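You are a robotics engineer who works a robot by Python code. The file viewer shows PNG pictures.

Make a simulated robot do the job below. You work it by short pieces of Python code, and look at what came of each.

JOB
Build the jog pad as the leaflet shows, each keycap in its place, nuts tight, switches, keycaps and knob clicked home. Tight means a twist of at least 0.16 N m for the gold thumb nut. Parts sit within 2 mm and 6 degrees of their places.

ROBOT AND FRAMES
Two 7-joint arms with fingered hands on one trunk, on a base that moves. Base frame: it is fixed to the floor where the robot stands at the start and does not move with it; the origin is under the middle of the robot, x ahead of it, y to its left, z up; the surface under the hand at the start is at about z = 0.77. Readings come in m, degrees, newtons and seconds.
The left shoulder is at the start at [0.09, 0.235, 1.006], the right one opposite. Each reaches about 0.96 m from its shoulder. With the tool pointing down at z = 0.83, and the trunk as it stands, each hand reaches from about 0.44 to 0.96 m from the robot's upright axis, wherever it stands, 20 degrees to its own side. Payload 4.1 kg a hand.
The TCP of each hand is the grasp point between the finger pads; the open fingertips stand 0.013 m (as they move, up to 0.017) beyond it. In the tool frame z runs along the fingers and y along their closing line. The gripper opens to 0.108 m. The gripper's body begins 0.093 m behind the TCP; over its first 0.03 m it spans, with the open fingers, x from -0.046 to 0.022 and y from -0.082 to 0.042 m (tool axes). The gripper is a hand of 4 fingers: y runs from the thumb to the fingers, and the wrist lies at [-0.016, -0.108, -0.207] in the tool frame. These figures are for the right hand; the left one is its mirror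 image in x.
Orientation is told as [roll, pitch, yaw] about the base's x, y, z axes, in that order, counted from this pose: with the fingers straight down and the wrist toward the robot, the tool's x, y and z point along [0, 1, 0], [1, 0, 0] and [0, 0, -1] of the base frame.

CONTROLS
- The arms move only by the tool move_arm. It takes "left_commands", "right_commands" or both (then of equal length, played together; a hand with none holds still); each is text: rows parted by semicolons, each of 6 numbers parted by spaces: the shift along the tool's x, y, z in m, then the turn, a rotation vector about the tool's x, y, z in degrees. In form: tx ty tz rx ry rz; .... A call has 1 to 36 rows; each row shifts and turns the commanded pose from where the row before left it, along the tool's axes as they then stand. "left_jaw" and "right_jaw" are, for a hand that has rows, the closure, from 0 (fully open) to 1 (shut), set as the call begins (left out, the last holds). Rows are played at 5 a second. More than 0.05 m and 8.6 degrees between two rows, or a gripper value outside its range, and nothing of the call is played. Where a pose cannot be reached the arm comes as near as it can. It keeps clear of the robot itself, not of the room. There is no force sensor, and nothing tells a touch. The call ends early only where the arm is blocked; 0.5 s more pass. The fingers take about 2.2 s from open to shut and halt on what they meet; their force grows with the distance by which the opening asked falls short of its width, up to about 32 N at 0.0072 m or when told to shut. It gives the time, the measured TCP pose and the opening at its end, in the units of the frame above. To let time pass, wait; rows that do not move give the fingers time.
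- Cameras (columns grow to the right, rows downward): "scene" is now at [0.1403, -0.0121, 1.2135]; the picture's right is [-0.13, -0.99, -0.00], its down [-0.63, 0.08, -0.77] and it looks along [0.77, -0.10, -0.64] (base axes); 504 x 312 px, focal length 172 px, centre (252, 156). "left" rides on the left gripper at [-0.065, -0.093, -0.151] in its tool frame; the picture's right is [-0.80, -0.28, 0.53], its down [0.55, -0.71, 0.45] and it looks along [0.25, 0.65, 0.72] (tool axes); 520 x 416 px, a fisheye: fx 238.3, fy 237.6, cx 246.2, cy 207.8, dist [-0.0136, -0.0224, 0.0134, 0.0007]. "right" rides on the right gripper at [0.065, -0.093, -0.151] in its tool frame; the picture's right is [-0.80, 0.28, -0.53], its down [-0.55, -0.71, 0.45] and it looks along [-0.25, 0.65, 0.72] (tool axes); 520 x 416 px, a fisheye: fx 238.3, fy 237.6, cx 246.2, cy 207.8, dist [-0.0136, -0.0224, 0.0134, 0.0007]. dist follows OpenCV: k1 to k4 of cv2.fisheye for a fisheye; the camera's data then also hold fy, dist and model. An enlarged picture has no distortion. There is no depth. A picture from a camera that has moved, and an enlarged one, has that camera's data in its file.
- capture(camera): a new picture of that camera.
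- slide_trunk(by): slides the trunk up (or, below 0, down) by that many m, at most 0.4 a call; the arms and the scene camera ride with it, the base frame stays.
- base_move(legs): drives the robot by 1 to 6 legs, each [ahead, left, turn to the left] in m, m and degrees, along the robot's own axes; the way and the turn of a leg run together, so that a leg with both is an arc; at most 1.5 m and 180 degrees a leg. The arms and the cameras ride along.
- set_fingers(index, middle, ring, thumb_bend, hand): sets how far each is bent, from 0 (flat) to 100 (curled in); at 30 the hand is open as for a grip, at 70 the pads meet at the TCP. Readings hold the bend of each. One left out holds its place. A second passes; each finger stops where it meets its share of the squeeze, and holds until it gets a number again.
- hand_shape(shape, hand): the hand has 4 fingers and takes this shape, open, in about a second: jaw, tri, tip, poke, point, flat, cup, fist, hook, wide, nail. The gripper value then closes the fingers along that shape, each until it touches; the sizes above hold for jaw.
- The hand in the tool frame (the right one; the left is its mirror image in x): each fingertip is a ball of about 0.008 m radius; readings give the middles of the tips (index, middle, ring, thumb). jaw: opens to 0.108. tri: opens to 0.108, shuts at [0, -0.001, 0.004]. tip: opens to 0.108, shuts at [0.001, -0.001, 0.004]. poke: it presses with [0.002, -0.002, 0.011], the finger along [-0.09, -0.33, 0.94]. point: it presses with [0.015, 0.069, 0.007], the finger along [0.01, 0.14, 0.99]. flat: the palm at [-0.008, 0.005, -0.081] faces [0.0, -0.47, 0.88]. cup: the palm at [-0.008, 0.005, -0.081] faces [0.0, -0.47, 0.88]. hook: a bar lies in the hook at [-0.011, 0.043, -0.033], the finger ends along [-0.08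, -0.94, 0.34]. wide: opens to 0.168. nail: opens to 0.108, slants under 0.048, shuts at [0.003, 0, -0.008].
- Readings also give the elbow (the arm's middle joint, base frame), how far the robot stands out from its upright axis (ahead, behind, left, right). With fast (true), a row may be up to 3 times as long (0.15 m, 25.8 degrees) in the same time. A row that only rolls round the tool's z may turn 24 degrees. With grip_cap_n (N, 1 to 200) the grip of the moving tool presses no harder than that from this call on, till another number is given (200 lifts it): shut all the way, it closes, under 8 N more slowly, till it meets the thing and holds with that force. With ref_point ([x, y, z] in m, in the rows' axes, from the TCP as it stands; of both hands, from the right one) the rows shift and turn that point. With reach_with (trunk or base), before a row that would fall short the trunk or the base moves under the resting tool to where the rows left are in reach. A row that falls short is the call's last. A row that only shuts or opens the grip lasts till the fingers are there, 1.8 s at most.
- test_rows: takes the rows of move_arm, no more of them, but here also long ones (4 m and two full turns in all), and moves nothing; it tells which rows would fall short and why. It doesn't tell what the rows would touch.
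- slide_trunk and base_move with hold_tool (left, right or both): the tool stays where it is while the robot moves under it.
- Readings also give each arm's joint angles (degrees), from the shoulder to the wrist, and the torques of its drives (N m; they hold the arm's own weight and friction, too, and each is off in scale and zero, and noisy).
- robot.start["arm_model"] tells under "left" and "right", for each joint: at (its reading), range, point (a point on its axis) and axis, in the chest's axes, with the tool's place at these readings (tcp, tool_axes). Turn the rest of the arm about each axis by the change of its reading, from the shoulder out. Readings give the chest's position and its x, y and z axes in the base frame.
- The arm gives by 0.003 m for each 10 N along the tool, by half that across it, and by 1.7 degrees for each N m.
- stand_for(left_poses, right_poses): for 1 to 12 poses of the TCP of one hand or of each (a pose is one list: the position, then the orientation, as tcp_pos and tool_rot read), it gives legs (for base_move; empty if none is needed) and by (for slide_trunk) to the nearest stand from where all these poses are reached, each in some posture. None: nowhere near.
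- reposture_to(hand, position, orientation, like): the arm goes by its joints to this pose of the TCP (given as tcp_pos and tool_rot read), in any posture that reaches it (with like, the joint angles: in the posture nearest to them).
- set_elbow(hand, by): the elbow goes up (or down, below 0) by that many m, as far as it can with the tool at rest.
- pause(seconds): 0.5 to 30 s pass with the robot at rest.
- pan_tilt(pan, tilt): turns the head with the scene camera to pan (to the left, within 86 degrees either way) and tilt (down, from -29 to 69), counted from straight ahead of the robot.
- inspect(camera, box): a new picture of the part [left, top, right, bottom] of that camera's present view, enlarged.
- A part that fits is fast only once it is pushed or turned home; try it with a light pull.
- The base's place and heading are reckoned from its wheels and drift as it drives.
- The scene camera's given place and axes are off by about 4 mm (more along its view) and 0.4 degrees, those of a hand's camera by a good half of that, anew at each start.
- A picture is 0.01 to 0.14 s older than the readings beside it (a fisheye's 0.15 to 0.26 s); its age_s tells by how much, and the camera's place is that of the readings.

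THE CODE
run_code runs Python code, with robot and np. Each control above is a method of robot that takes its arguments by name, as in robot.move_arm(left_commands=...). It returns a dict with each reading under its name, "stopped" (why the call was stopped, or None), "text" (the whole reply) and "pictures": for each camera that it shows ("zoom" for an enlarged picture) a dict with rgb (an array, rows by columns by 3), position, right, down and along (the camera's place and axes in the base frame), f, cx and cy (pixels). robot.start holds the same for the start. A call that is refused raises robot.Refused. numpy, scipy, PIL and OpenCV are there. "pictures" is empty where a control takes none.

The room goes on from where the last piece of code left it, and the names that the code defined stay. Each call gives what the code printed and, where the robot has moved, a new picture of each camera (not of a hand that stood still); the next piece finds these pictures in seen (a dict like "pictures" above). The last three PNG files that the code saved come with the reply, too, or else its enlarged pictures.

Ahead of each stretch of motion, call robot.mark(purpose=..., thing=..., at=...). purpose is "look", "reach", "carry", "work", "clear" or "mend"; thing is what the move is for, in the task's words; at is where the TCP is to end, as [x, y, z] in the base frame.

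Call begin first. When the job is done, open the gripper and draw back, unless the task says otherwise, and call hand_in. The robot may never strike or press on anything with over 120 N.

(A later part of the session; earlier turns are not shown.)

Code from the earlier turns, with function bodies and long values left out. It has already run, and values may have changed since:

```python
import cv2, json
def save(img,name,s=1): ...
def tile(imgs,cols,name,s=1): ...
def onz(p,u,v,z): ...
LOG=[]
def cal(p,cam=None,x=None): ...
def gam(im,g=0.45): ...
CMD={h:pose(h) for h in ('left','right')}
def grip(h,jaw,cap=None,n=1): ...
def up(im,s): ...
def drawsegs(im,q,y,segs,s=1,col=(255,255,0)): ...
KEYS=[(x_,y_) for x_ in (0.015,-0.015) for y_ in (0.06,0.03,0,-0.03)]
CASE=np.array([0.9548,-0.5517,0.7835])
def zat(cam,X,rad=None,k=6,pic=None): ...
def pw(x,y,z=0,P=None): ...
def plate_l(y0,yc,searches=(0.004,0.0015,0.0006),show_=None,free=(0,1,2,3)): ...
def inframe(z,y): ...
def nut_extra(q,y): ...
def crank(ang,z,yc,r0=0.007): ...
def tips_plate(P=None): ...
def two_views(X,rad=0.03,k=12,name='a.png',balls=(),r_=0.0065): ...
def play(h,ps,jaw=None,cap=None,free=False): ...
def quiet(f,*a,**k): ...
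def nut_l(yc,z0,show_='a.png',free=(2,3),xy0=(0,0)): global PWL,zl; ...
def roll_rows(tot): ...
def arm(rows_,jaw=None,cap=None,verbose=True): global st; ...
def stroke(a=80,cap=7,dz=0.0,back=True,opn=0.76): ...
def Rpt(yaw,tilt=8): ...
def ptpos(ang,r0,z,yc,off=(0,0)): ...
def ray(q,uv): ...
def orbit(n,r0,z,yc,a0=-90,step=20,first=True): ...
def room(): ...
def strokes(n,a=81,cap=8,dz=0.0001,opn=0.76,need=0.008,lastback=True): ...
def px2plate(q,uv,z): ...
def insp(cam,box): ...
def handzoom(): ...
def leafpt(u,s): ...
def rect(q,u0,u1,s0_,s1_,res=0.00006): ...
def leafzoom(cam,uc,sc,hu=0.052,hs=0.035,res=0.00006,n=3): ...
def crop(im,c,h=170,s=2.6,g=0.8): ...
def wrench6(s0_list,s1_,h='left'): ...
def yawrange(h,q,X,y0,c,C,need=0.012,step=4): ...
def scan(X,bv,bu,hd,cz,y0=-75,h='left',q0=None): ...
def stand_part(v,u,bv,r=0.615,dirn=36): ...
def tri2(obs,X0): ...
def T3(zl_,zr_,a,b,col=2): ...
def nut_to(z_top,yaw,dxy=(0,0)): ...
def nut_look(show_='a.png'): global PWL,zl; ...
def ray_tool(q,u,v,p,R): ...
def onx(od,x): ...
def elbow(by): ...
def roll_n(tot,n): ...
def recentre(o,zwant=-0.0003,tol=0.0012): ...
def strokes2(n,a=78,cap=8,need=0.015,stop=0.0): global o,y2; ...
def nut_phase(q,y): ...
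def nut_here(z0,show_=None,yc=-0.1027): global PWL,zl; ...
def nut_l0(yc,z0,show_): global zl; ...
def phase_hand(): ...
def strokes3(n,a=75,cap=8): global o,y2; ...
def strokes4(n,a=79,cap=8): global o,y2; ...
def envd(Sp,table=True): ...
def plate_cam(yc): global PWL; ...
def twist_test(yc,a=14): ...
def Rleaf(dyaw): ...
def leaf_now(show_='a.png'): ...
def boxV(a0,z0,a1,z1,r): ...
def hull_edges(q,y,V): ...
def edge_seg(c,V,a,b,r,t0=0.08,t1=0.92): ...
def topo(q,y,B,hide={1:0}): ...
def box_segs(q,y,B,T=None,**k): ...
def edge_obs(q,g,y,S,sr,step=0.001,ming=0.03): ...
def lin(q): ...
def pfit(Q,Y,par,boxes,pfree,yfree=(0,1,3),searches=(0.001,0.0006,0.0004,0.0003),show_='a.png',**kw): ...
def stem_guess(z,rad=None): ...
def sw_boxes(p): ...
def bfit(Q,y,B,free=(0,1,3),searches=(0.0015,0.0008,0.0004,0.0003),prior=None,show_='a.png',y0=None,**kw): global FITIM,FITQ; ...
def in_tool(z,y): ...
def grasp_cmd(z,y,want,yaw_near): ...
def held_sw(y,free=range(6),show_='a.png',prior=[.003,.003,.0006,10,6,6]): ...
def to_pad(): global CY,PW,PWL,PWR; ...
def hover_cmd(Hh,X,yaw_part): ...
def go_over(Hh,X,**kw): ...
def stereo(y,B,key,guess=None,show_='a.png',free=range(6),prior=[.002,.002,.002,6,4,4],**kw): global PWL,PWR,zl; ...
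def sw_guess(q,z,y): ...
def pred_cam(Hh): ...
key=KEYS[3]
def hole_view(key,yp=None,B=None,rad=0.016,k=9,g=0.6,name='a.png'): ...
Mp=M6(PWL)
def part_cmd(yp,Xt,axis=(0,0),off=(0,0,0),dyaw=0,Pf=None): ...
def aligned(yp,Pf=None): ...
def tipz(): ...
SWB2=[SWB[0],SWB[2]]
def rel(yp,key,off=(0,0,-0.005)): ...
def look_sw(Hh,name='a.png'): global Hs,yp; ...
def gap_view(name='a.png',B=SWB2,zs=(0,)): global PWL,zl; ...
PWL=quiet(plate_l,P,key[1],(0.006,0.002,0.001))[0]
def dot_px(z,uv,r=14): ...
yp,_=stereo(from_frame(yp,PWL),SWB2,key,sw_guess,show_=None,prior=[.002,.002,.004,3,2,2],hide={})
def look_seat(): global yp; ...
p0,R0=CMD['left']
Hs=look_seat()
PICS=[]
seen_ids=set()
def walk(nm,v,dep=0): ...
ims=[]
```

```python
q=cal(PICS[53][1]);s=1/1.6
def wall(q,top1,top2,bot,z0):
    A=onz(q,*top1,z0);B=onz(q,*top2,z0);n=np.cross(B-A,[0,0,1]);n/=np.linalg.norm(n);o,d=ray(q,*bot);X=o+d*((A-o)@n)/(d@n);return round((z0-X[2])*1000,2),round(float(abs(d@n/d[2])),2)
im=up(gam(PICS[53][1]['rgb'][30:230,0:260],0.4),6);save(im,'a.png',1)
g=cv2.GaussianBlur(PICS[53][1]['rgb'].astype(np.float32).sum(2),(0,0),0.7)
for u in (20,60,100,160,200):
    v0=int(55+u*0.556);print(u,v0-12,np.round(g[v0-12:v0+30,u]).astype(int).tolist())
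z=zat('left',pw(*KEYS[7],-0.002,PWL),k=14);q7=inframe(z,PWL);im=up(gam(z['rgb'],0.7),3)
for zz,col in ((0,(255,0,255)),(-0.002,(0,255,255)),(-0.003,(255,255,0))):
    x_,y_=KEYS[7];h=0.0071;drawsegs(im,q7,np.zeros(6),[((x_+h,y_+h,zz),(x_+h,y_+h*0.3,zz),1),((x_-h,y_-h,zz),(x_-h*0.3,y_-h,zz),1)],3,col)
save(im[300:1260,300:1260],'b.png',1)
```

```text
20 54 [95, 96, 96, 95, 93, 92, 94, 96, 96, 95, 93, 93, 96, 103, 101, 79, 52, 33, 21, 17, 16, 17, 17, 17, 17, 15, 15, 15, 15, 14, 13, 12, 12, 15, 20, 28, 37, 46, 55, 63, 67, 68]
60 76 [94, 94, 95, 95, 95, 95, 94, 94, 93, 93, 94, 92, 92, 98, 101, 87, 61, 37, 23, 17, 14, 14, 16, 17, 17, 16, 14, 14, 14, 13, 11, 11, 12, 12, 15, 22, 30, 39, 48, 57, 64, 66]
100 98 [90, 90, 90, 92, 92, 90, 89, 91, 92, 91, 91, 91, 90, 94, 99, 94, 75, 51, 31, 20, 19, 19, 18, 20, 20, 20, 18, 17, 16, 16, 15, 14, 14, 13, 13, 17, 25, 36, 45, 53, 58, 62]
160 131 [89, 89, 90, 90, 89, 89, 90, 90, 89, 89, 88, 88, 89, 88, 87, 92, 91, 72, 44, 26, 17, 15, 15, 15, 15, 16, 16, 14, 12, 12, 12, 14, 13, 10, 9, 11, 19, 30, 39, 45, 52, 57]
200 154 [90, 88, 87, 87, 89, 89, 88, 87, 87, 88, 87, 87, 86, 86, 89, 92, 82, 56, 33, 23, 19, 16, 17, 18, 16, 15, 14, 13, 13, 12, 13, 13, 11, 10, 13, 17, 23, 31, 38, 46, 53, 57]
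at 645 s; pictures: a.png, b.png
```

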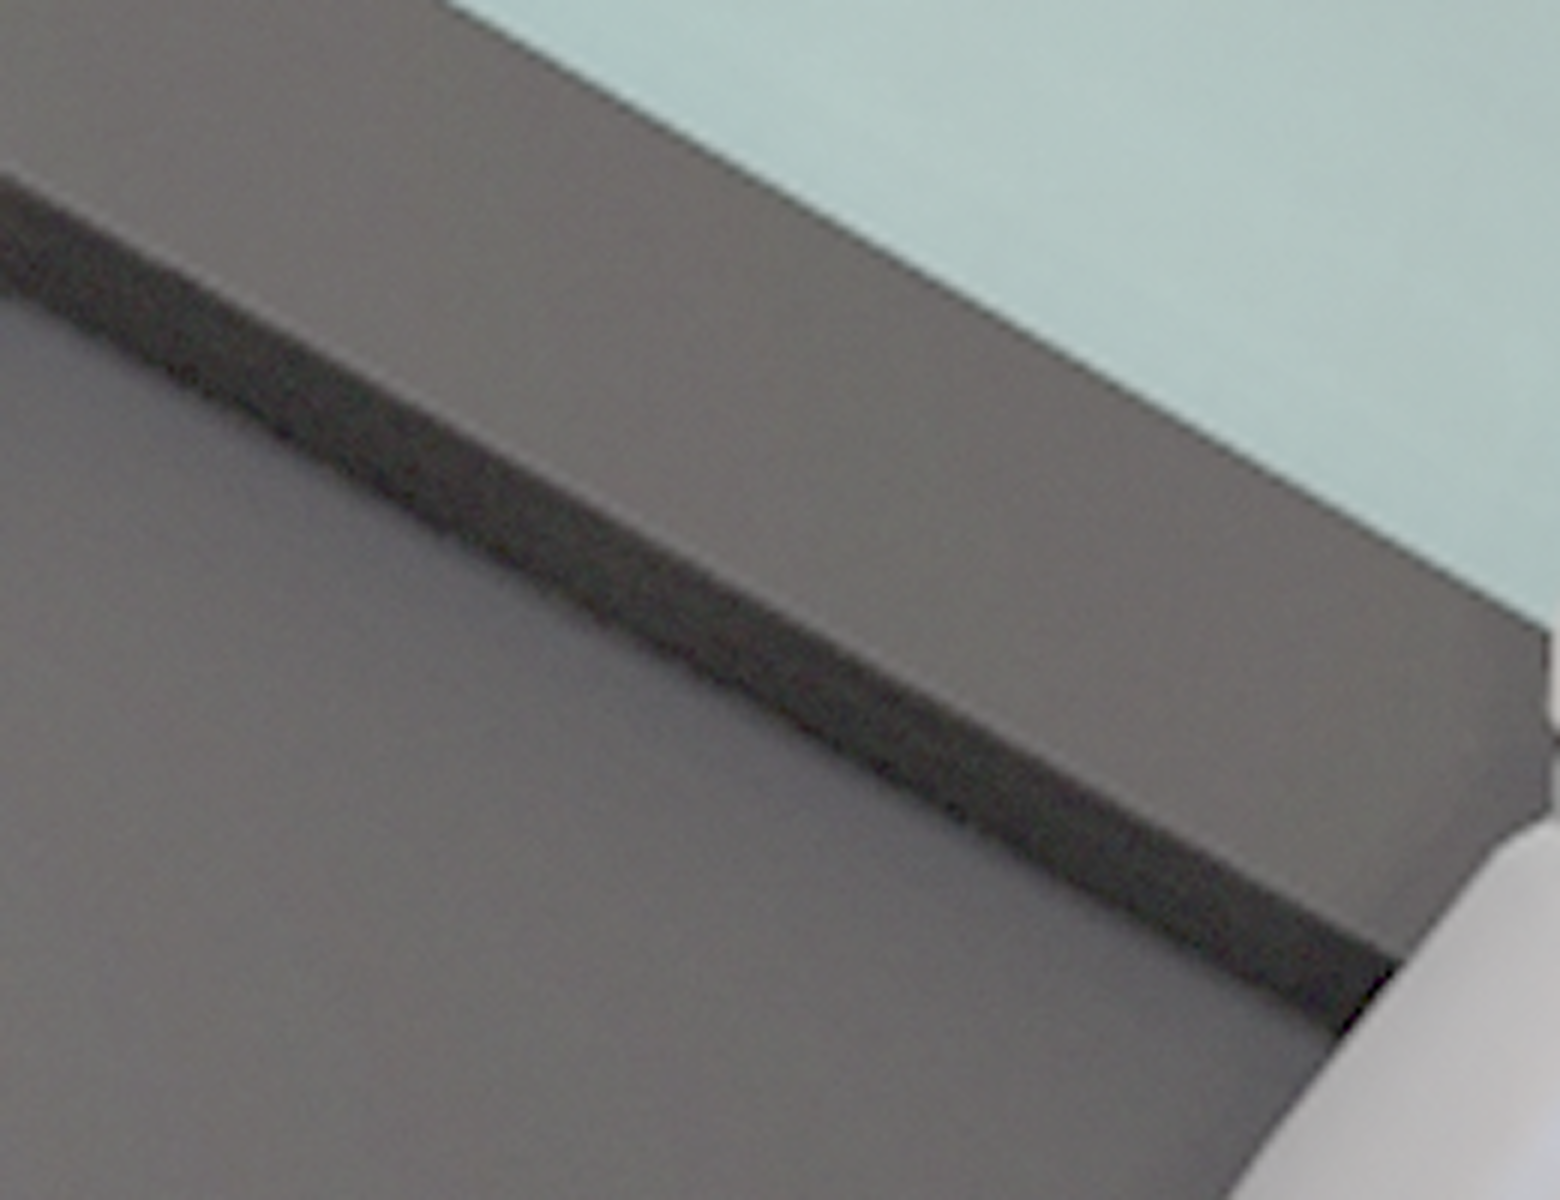

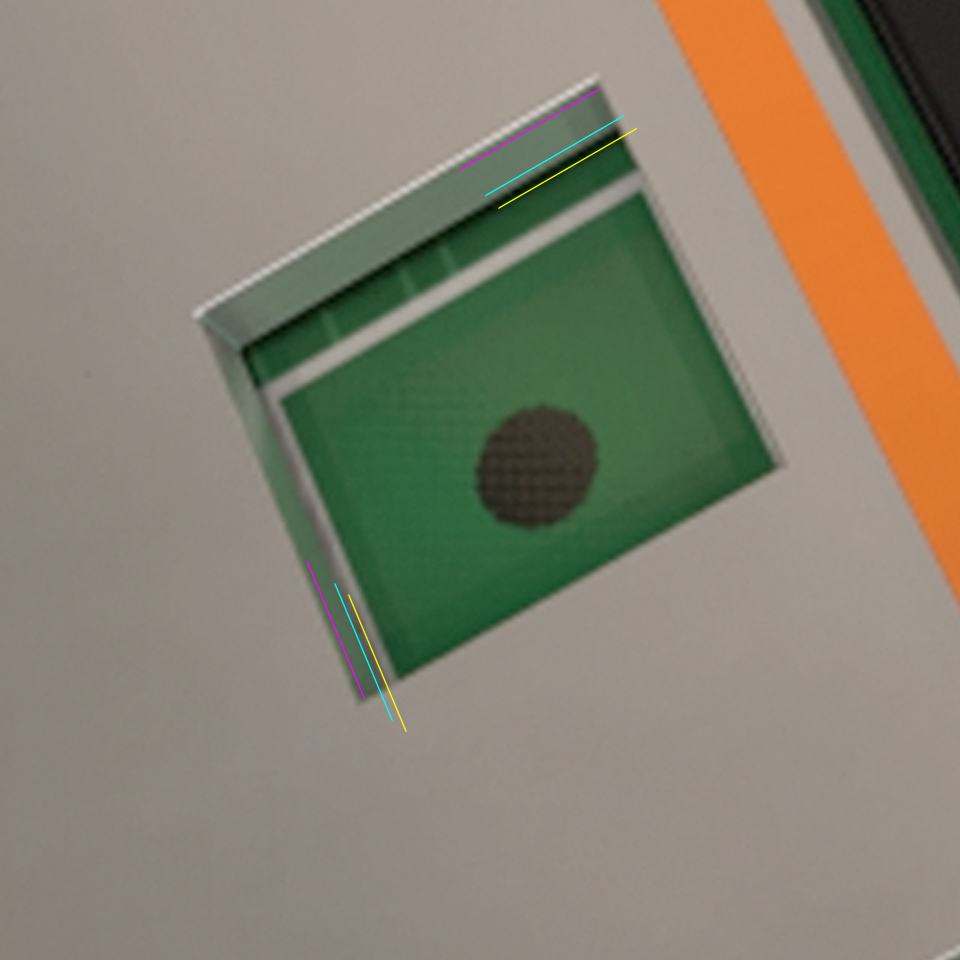

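```python
print(wall(q,(20,70),(200,171.2),(100,135.3),0.7845))
A=onz(q,20,70,0.7845);B=onz(q,200,171.2,0.7845);C=onz(q,75,30.5,0.7845);n=np.cross(B-A,[0,0,1]);n/=np.linalg.norm(n);print('rim width',abs((C-A)@n))
save(up(gam(PICS[91][1]['rgb'][100:330,180:420],0.45),6),'a.png',1)
save(up(gam(PICS[35][1]['rgb'][90:230,130:300],0.35),8),'b.png',1)
```

```text
(np.float64(3.29), 0.79)
rim width 0.009261317887451033
at 645 s; pictures: a.png, b.png
```

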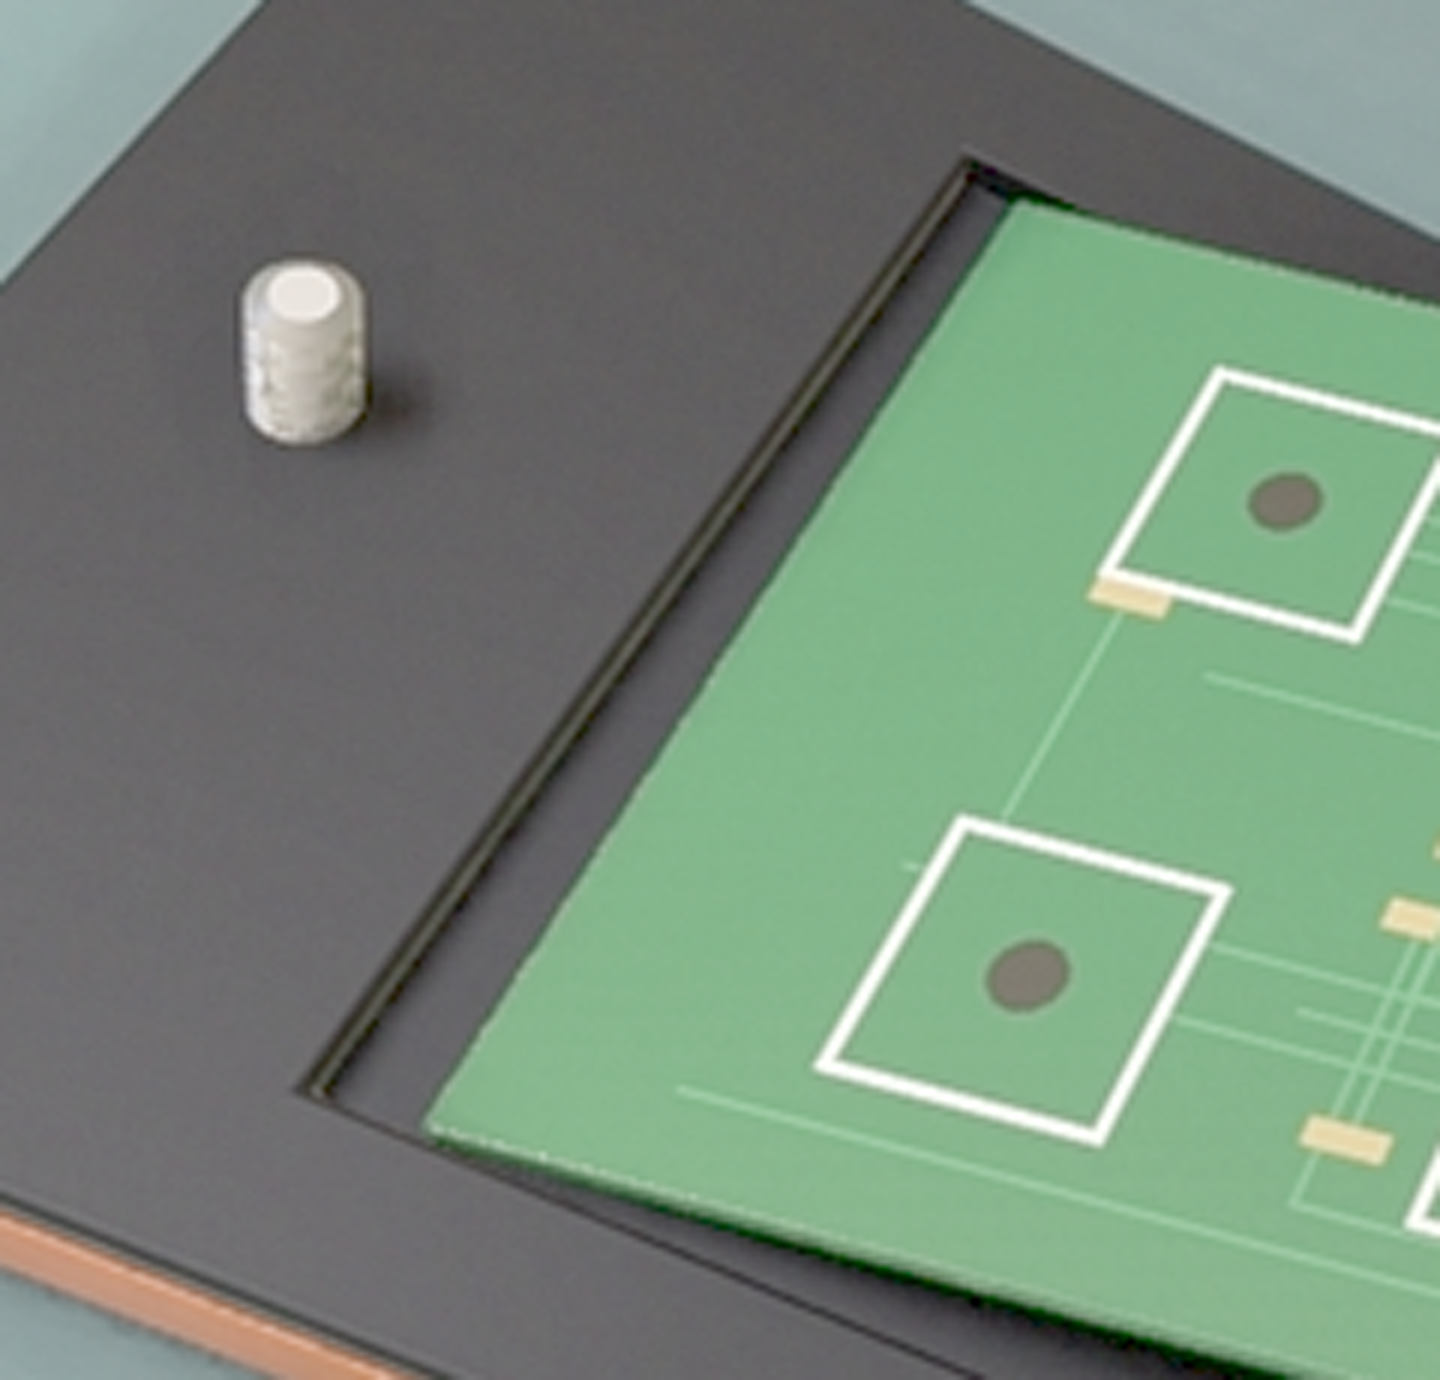

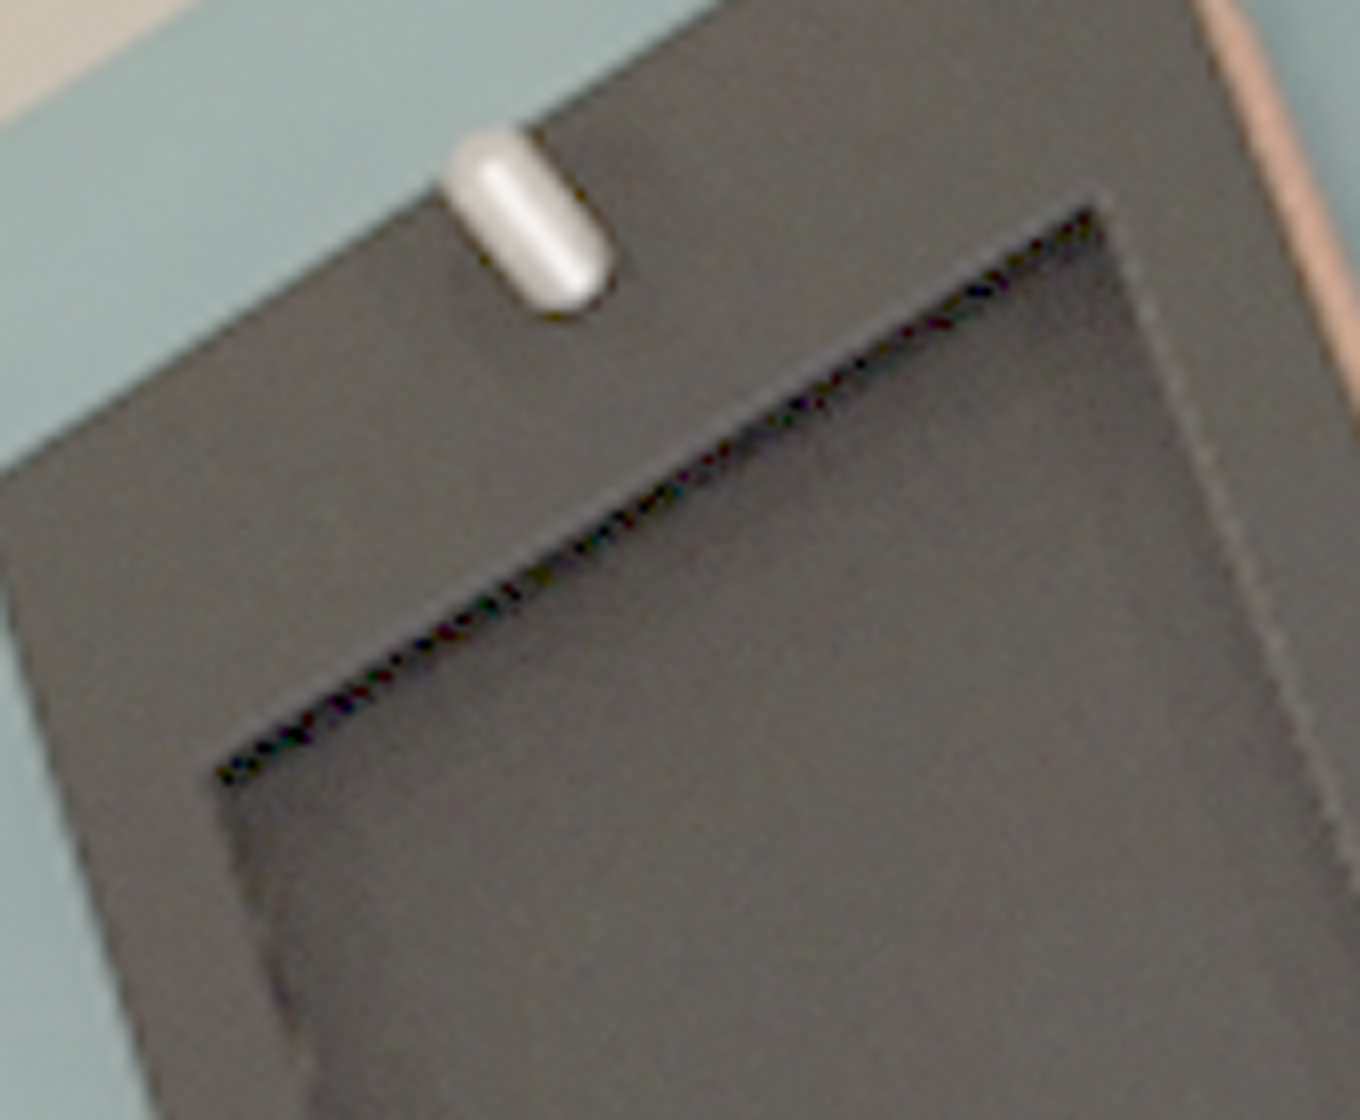

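```python
p1,R0=CMD['left']
robot.mark(purpose='mend',thing='switch',at=[float(x) for x in np.round(p1+[0,0,0.004],4)])
Hn_=Hs
play('left',[(p1+Mp@[-0.0004,0.0004,z_],R0) for z_ in (0.002,0.005,0.010,0.014,0.014,0.010,0.006,0.004,0.004)])
look_sw(Hn_)
```

```text
t 647.3 stopped None base [0.2784, -0.232, -46.3] chest [0.2824, -0.2369, 1.2042]
left [0.9657, -0.5948, 0.7924] vu [ 0.4151 -0.6404  0.7924] [-0.1, -0.2, -79.8] w 0.0135 q [71.6, 54.9, -101.8, 86.8, 61.1, -18.6, 36.9]
  rows 9 err mm [-0.4 -0.6 -0.7] deg [-0.21  0.06  0.03] [72.0, 98.0, 100.0, 30.0]
086] n 259 inl 259 med 0.022 |    ] n 335 inl 303 med 0.086
bfit [  0.0147  -0.0302   0.0074 -89.7653   1.776    1.429 ] (89, 70, 0.052)
  rel key mm [-0.33 -0.19  7.37] yaw 0.2 axis [-1.4 -1.8] | in tool [-0.2 -0.5 -1.2] | mono [-0.32 -0.34  7.22]
  foot rel key [-0.21 -0.04  2.37]
  F [-0.3 -0.2  0.2] [[14.0, -44.6, 14.9], [13.1, -16.7, 15.2]]
at 647 s; pictures: scene, left, a.png
```

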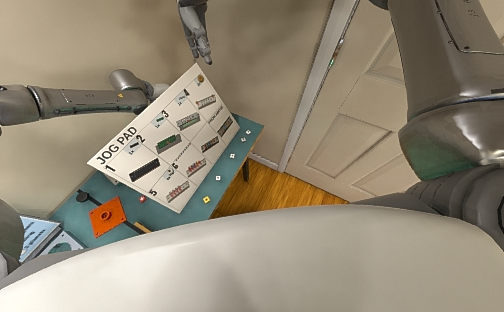

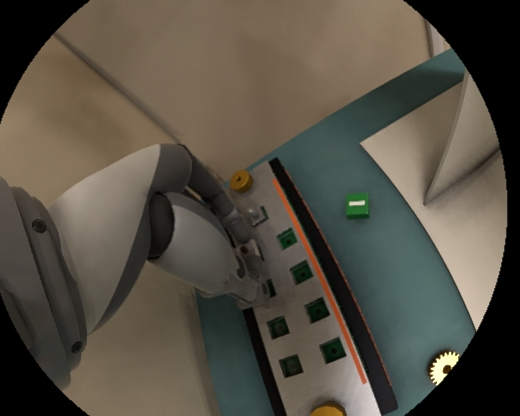

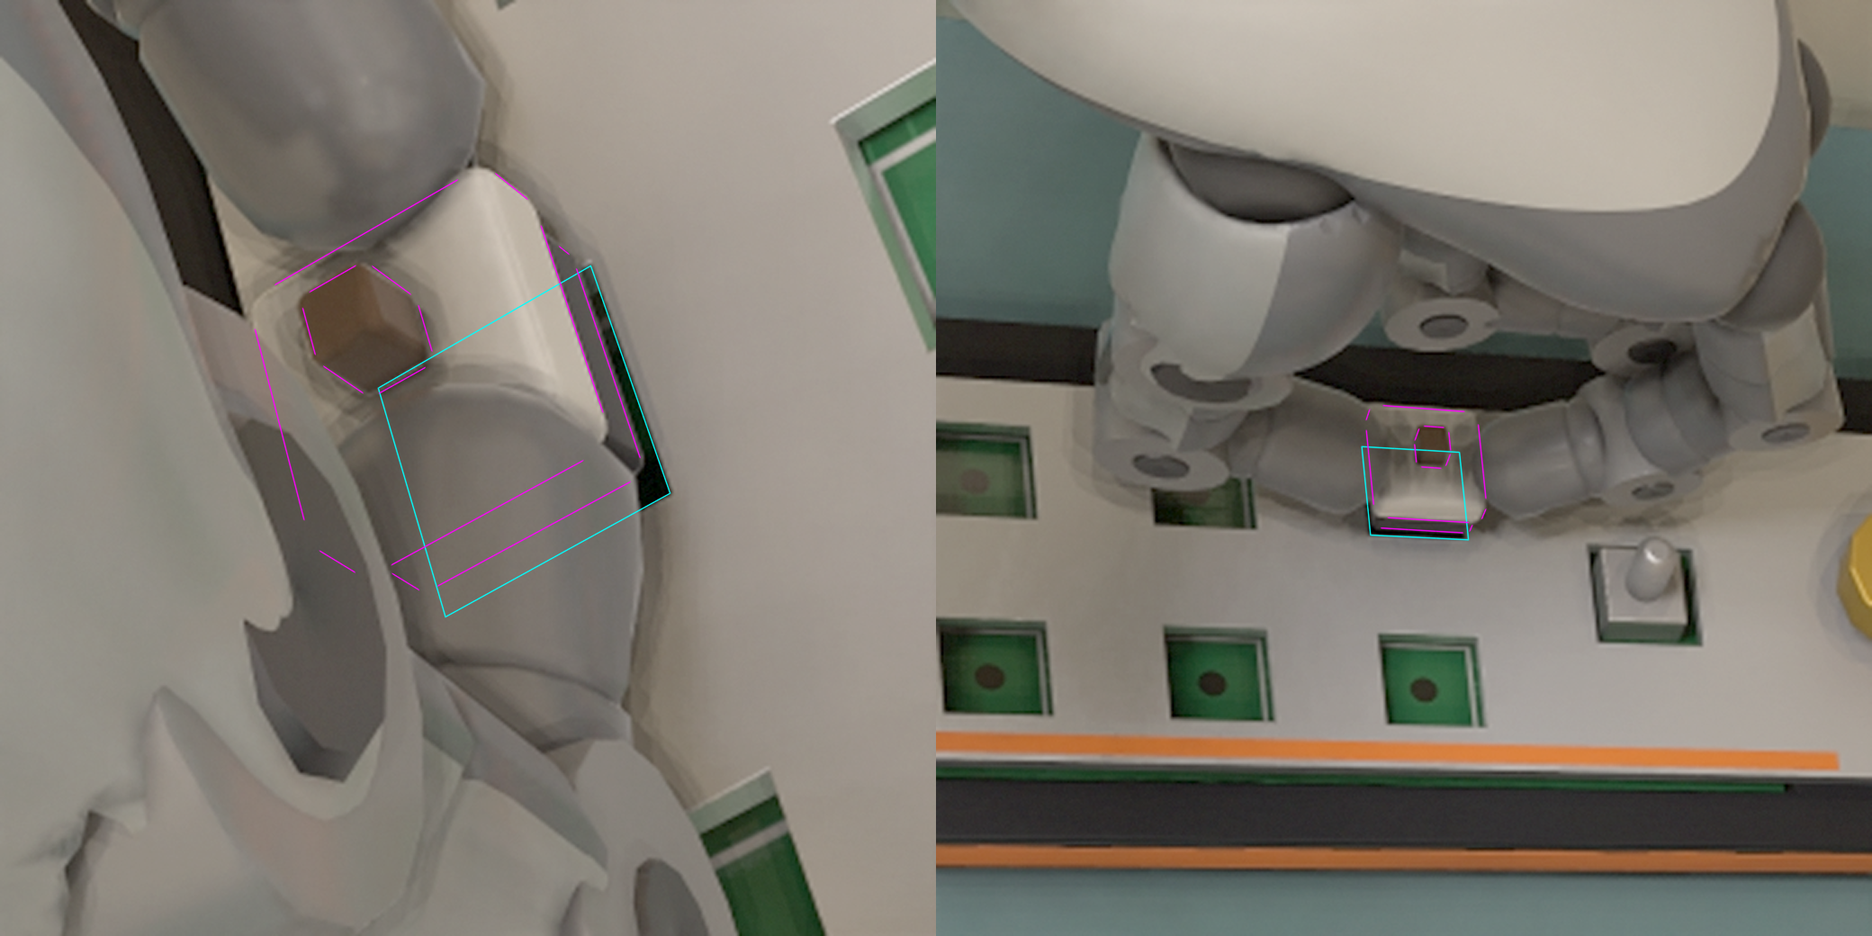

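```python
p1,R0=CMD['left'];REF=[LOG[-1]];Hn_=Hs
play('left',[(p1+Mp@d,R0) for d in ([0.0002,0.0001,-0.0015],[0.0003,0.0002,-0.003],[0.0002,0.0001,-0.004],[0.0001,0,-0.005],[0.0001,0,-0.005])])
look_sw(Hn_)
```

```text
t 648.8 stopped None base [0.2784, -0.232, -46.3] chest [0.2824, -0.2369, 1.2042]
left [0.9656, -0.596, 0.7878] vu [ 0.4149 -0.6416  0.7878] [-0.1, -0.3, -79.8] w 0.0134 q [71.0, 54.6, -101.7, 86.2, 60.9, -18.3, 36.8]
  rows 5 err mm [-0.7 -1.8 -0.3] deg [-0.31  0.05  0.03] [72.0, 98.0, 100.0, 30.0]
951] n 250 inl 250 med 0.028 |    ] n 337 inl 307 med 0.082
bfit [  0.0149  -0.0301   0.0025 -90.4858   1.7221   3.2758] (87, 75, 0.038)
  rel key mm [-0.07 -0.11  2.47] yaw -0.5 axis [-3.3 -1.7] | in tool [-0.1 -0.4 -1.2] | mono [-0.05 -0.24  2.35]
  foot rel key [ 0.22  0.04 -2.52]
  F [0.2 0.6 0.4] [[11.8, -44.0, 9.8], [13.2, -16.5, 10.3]]
at 649 s; pictures: scene, left, a.png
```

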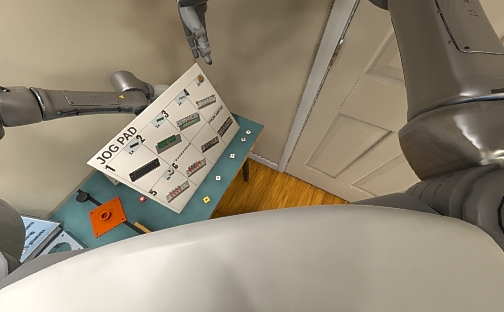

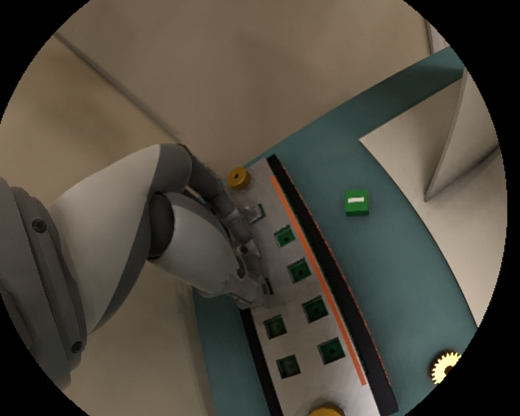

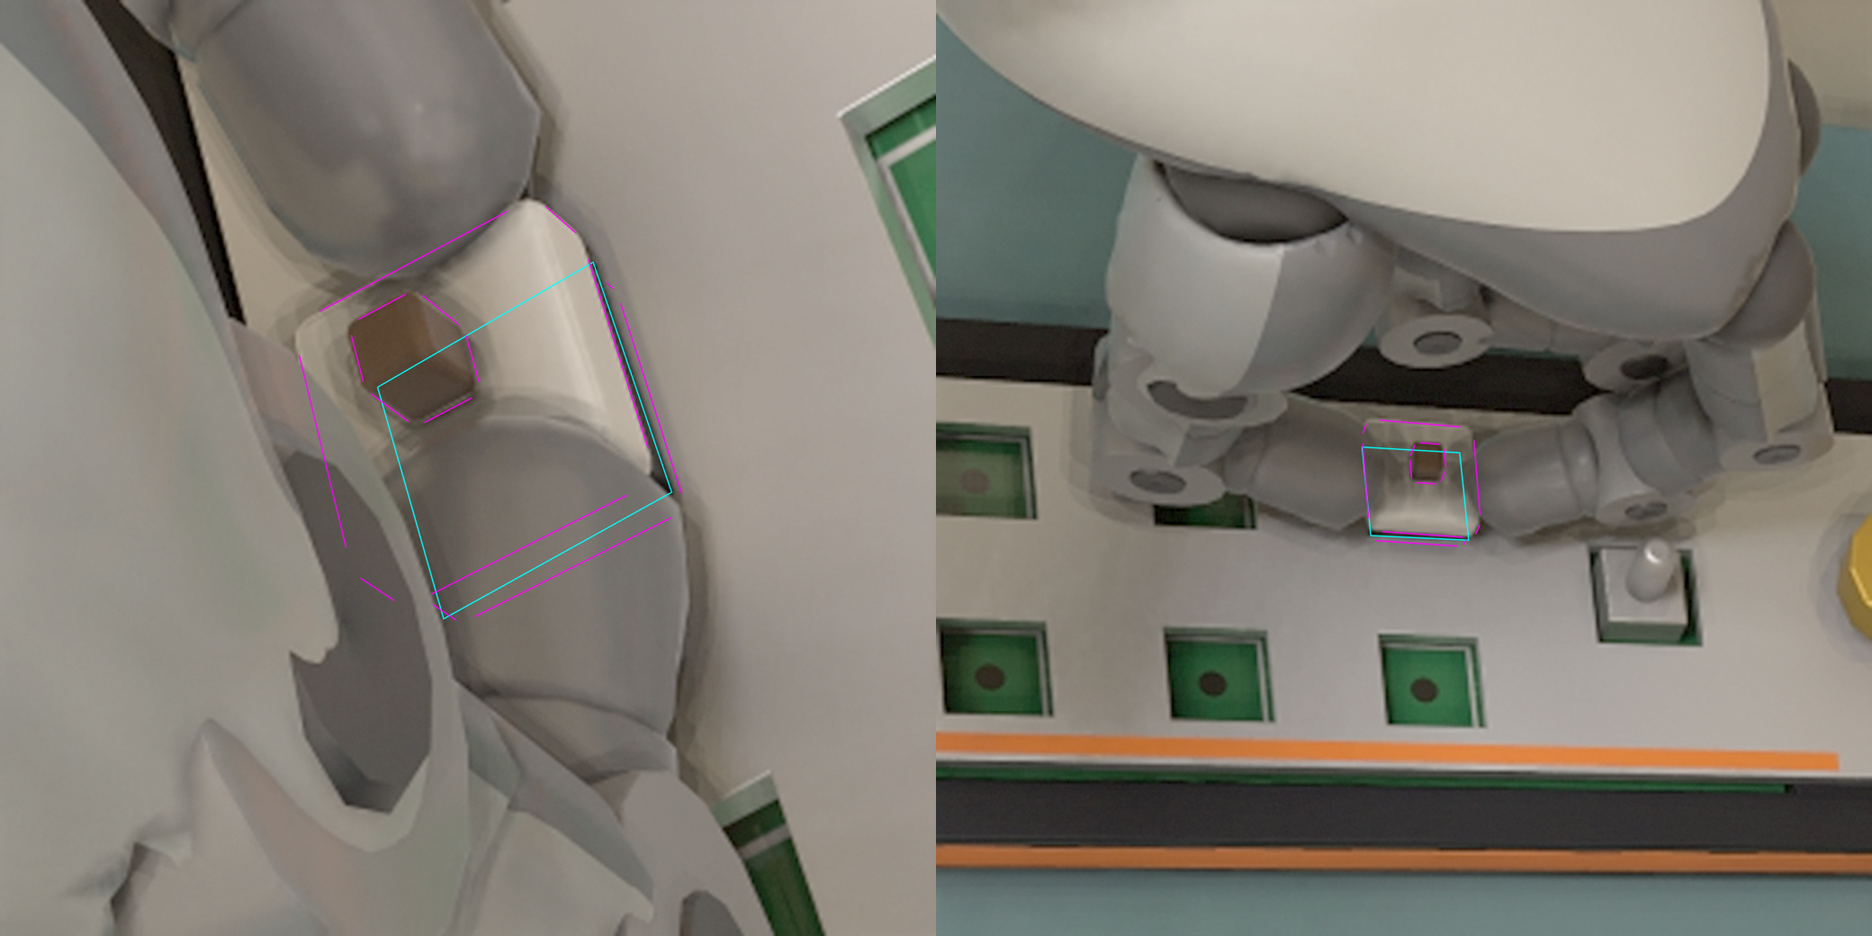

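```python
p1,R0=CMD['left']
grip('left',0.82,4)
play('left',[(p1+Mp@d,R0) for d in ([0.0005,0,0.003],[0.0015,0,0.006],[0.002,0,0.0075],[0.002,0,0.0075])]);REF=[LOG[-1]]
look_seat();hole_view(key,yp,SWB2)
```

```text
t 649.9 stopped None base [0.2784, -0.232, -46.3] chest [0.2824, -0.2369, 1.2042]
left [0.9655, -0.596, 0.7878] vu [ 0.4148 -0.6416  0.7878] [-0.1, -0.3, -79.8] w 0.0187 q [71.0, 54.6, -101.7, 86.2, 60.9, -18.3, 36.8]
   [71.0, 97.0, 99.0, 30.0] [[-0.0029, 0.0164, -0.0082], [0.0087, -0.0036, -0.0573], [0.0264, -0.0077, -0.0653], [-0.0013, -0.0174, -0.0088]]
t 651.0 stopped None base [0.2784, -0.232, -46.3] chest [0.2824, -0.2368, 1.2042]
left [0.967, -0.5958, 0.7958] vu [ 0.4163 -0.6416  0.7958] [-0.1, -0.3, -79.8] w 0.0208 q [72.0, 55.2, -102.1, 86.8, 62.2, -18.4, 36.1]
  rows 4 err mm [-1.2 -1.9  0.2] deg [-0.31  0.05  0.03] [71.0, 93.0, 95.0, 30.0]
157] n 266 inl 264 med 0.027 |    ] n 335 inl 300 med 0.078
bfit [  0.0149  -0.0299   0.0017 -89.9229   0.2577   0.2944] (122, 108, 0.037)
  rel key mm [-0.1   0.09  1.65] yaw 0.1 axis [-0.3 -0.3] | in tool [-2.5 -0.5  6.3] | mono [-0.   -0.13  1.31]
  tips [[16.1, -48.7, 15.2], [15.9, -12.4, 16.9]] F [0. 0. 0.]
at 651 s; pictures: scene, left, a.png
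```

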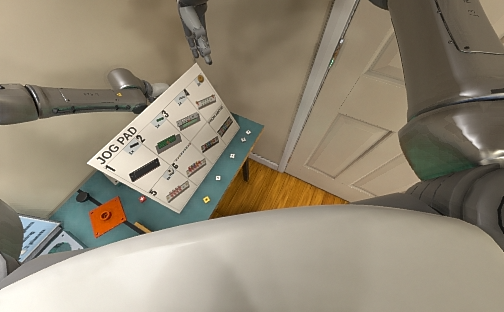

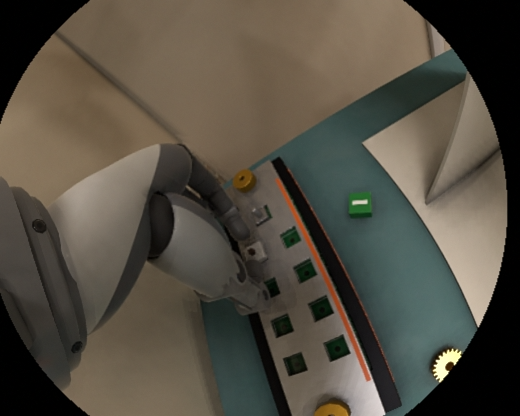

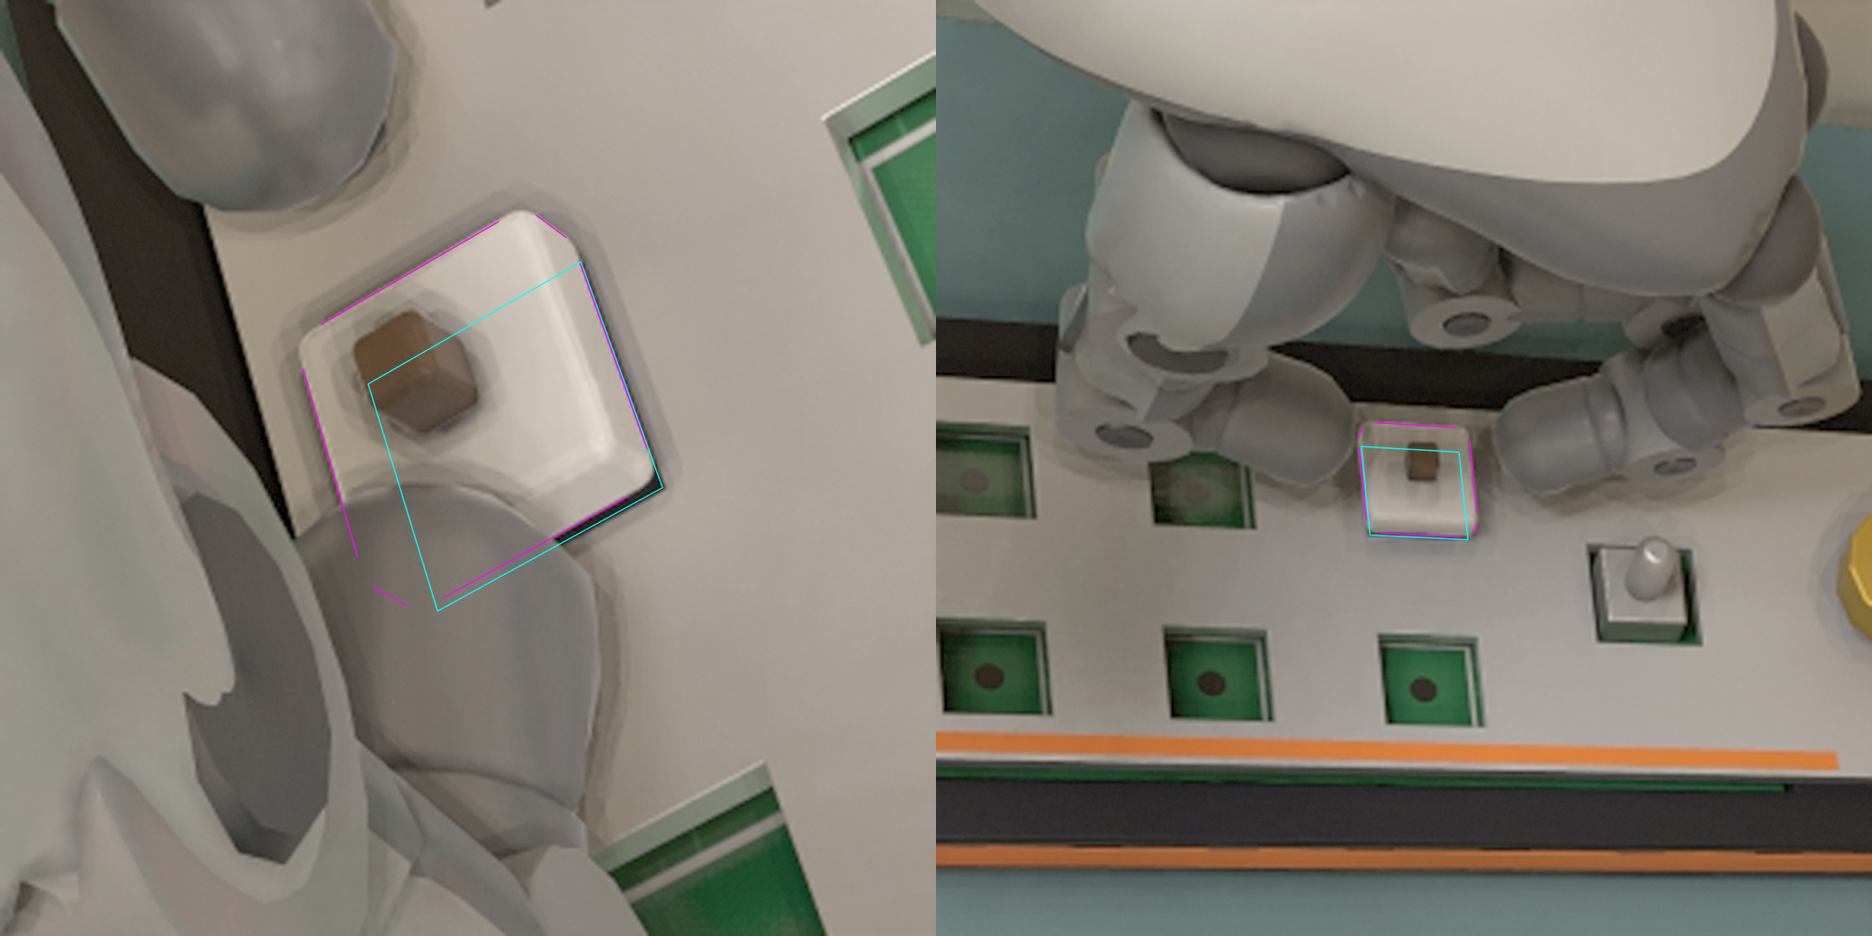

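```python
p1,R0=CMD['left'];p0=p1+Mp@[-0.0007,0.0005,0.001]
robot.mark(purpose='work',thing='switch',at=[float(x) for x in np.round(p0+[0,0,-0.003],4)])
play('left',[(p0,R0)]*2)
grip('left',1.0,3);REF=[LOG[-1]]
def replate():
    global PWL
    P=PWL.copy();PWL=quiet(plate_l,P,key[1],(0.006,0.002,0.001))[0]
gap_view('c.png')
play('left',[(p0+[0,0,-z_],R0) for z_ in (0.002,0.004,0.006,0.006)]);replate();gap_view('b.png')
play('left',[(p0+[0,0,-z_],R0) for z_ in (0.008,0.010,0.012,0.012)]);replate();gap_view('a.png')
```

```text
t 651.5 stopped None base [0.2784, -0.232, -46.3] chest [0.2824, -0.2369, 1.2042]
left [0.968, -0.594, 0.7956] vu [ 0.4175 -0.6399  0.7956] [-0.1, -0.3, -79.8] w 0.0208 q [72.0, 55.3, -101.9, 87.1, 61.9, -18.6, 36.3]
  rows 2 err mm [ 0.6 -0.5 -1. ] deg [-0.31  0.05  0.03] [71.0, 93.0, 95.0, 30.0]
t 653.0 stopped None base [0.2784, -0.232, -46.3] chest [0.2823, -0.2369, 1.2042]
left [0.968, -0.594, 0.7957] vu [ 0.4175 -0.6399  0.7957] [-0.1, -0.3, -79.8] w 0.0 q [72.0, 55.3, -101.9, 87.1, 61.9, -18.6, 36.3]
   [74.0, 95.0, 97.0, 29.0] [[-0.0033, 0.0066, -0.0065], [0.009, -0.0043, -0.0535], [0.0275, -0.0063, -0.0619], [-0.0025, -0.0074, -0.0085]]
  tips [[13.8, -36.7, 16.5], [14.1, -22.7, 18.5]] F [0. 0. 0.]
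t 654.1 stopped None base [0.2784, -0.232, -46.3] chest [0.2816, -0.2343, 1.2045]
left [0.9666, -0.5947, 0.7946] vu [ 0.416  -0.6404  0.7946] [0.0, -0.4, -79.8] w 0.0 q [71.7, 54.8, -101.9, 86.3, 62.2, -18.3, 35.9]
  rows 4 err mm [-0.8 -1.2  4. ] deg [-0.39 -0.07  0.03] [74.0, 97.0, 98.0, 27.0]
  tips [[13.7, -37.6, 13.8], [14.6, -24.5, 14.6]] F [-1.1 -0.9  5.2]
t 655.0 stopped None base [0.2784, -0.232, -46.3] chest [0.2809, -0.2333, 1.2047]
left [0.9683, -0.5953, 0.7929] vu [ 0.4176 -0.6412  0.7929] [-0.1, -0.6, -79.8] w 0.0 q [71.4, 54.6, -101.7, 85.9, 62.0, -18.1, 35.8]
  rows 4 err mm [ 0.9 -1.8  8.3] deg [-0.61 -0.01  0.03] [74.0, 97.0, 98.0, 27.0]
  tips [[14.3, -37.8, 13.9], [15.5, -23.2, 14.4]] F [-2.  2. 16.]
at 655 s; pictures: scene, left, c.png, b.png, a.png
```

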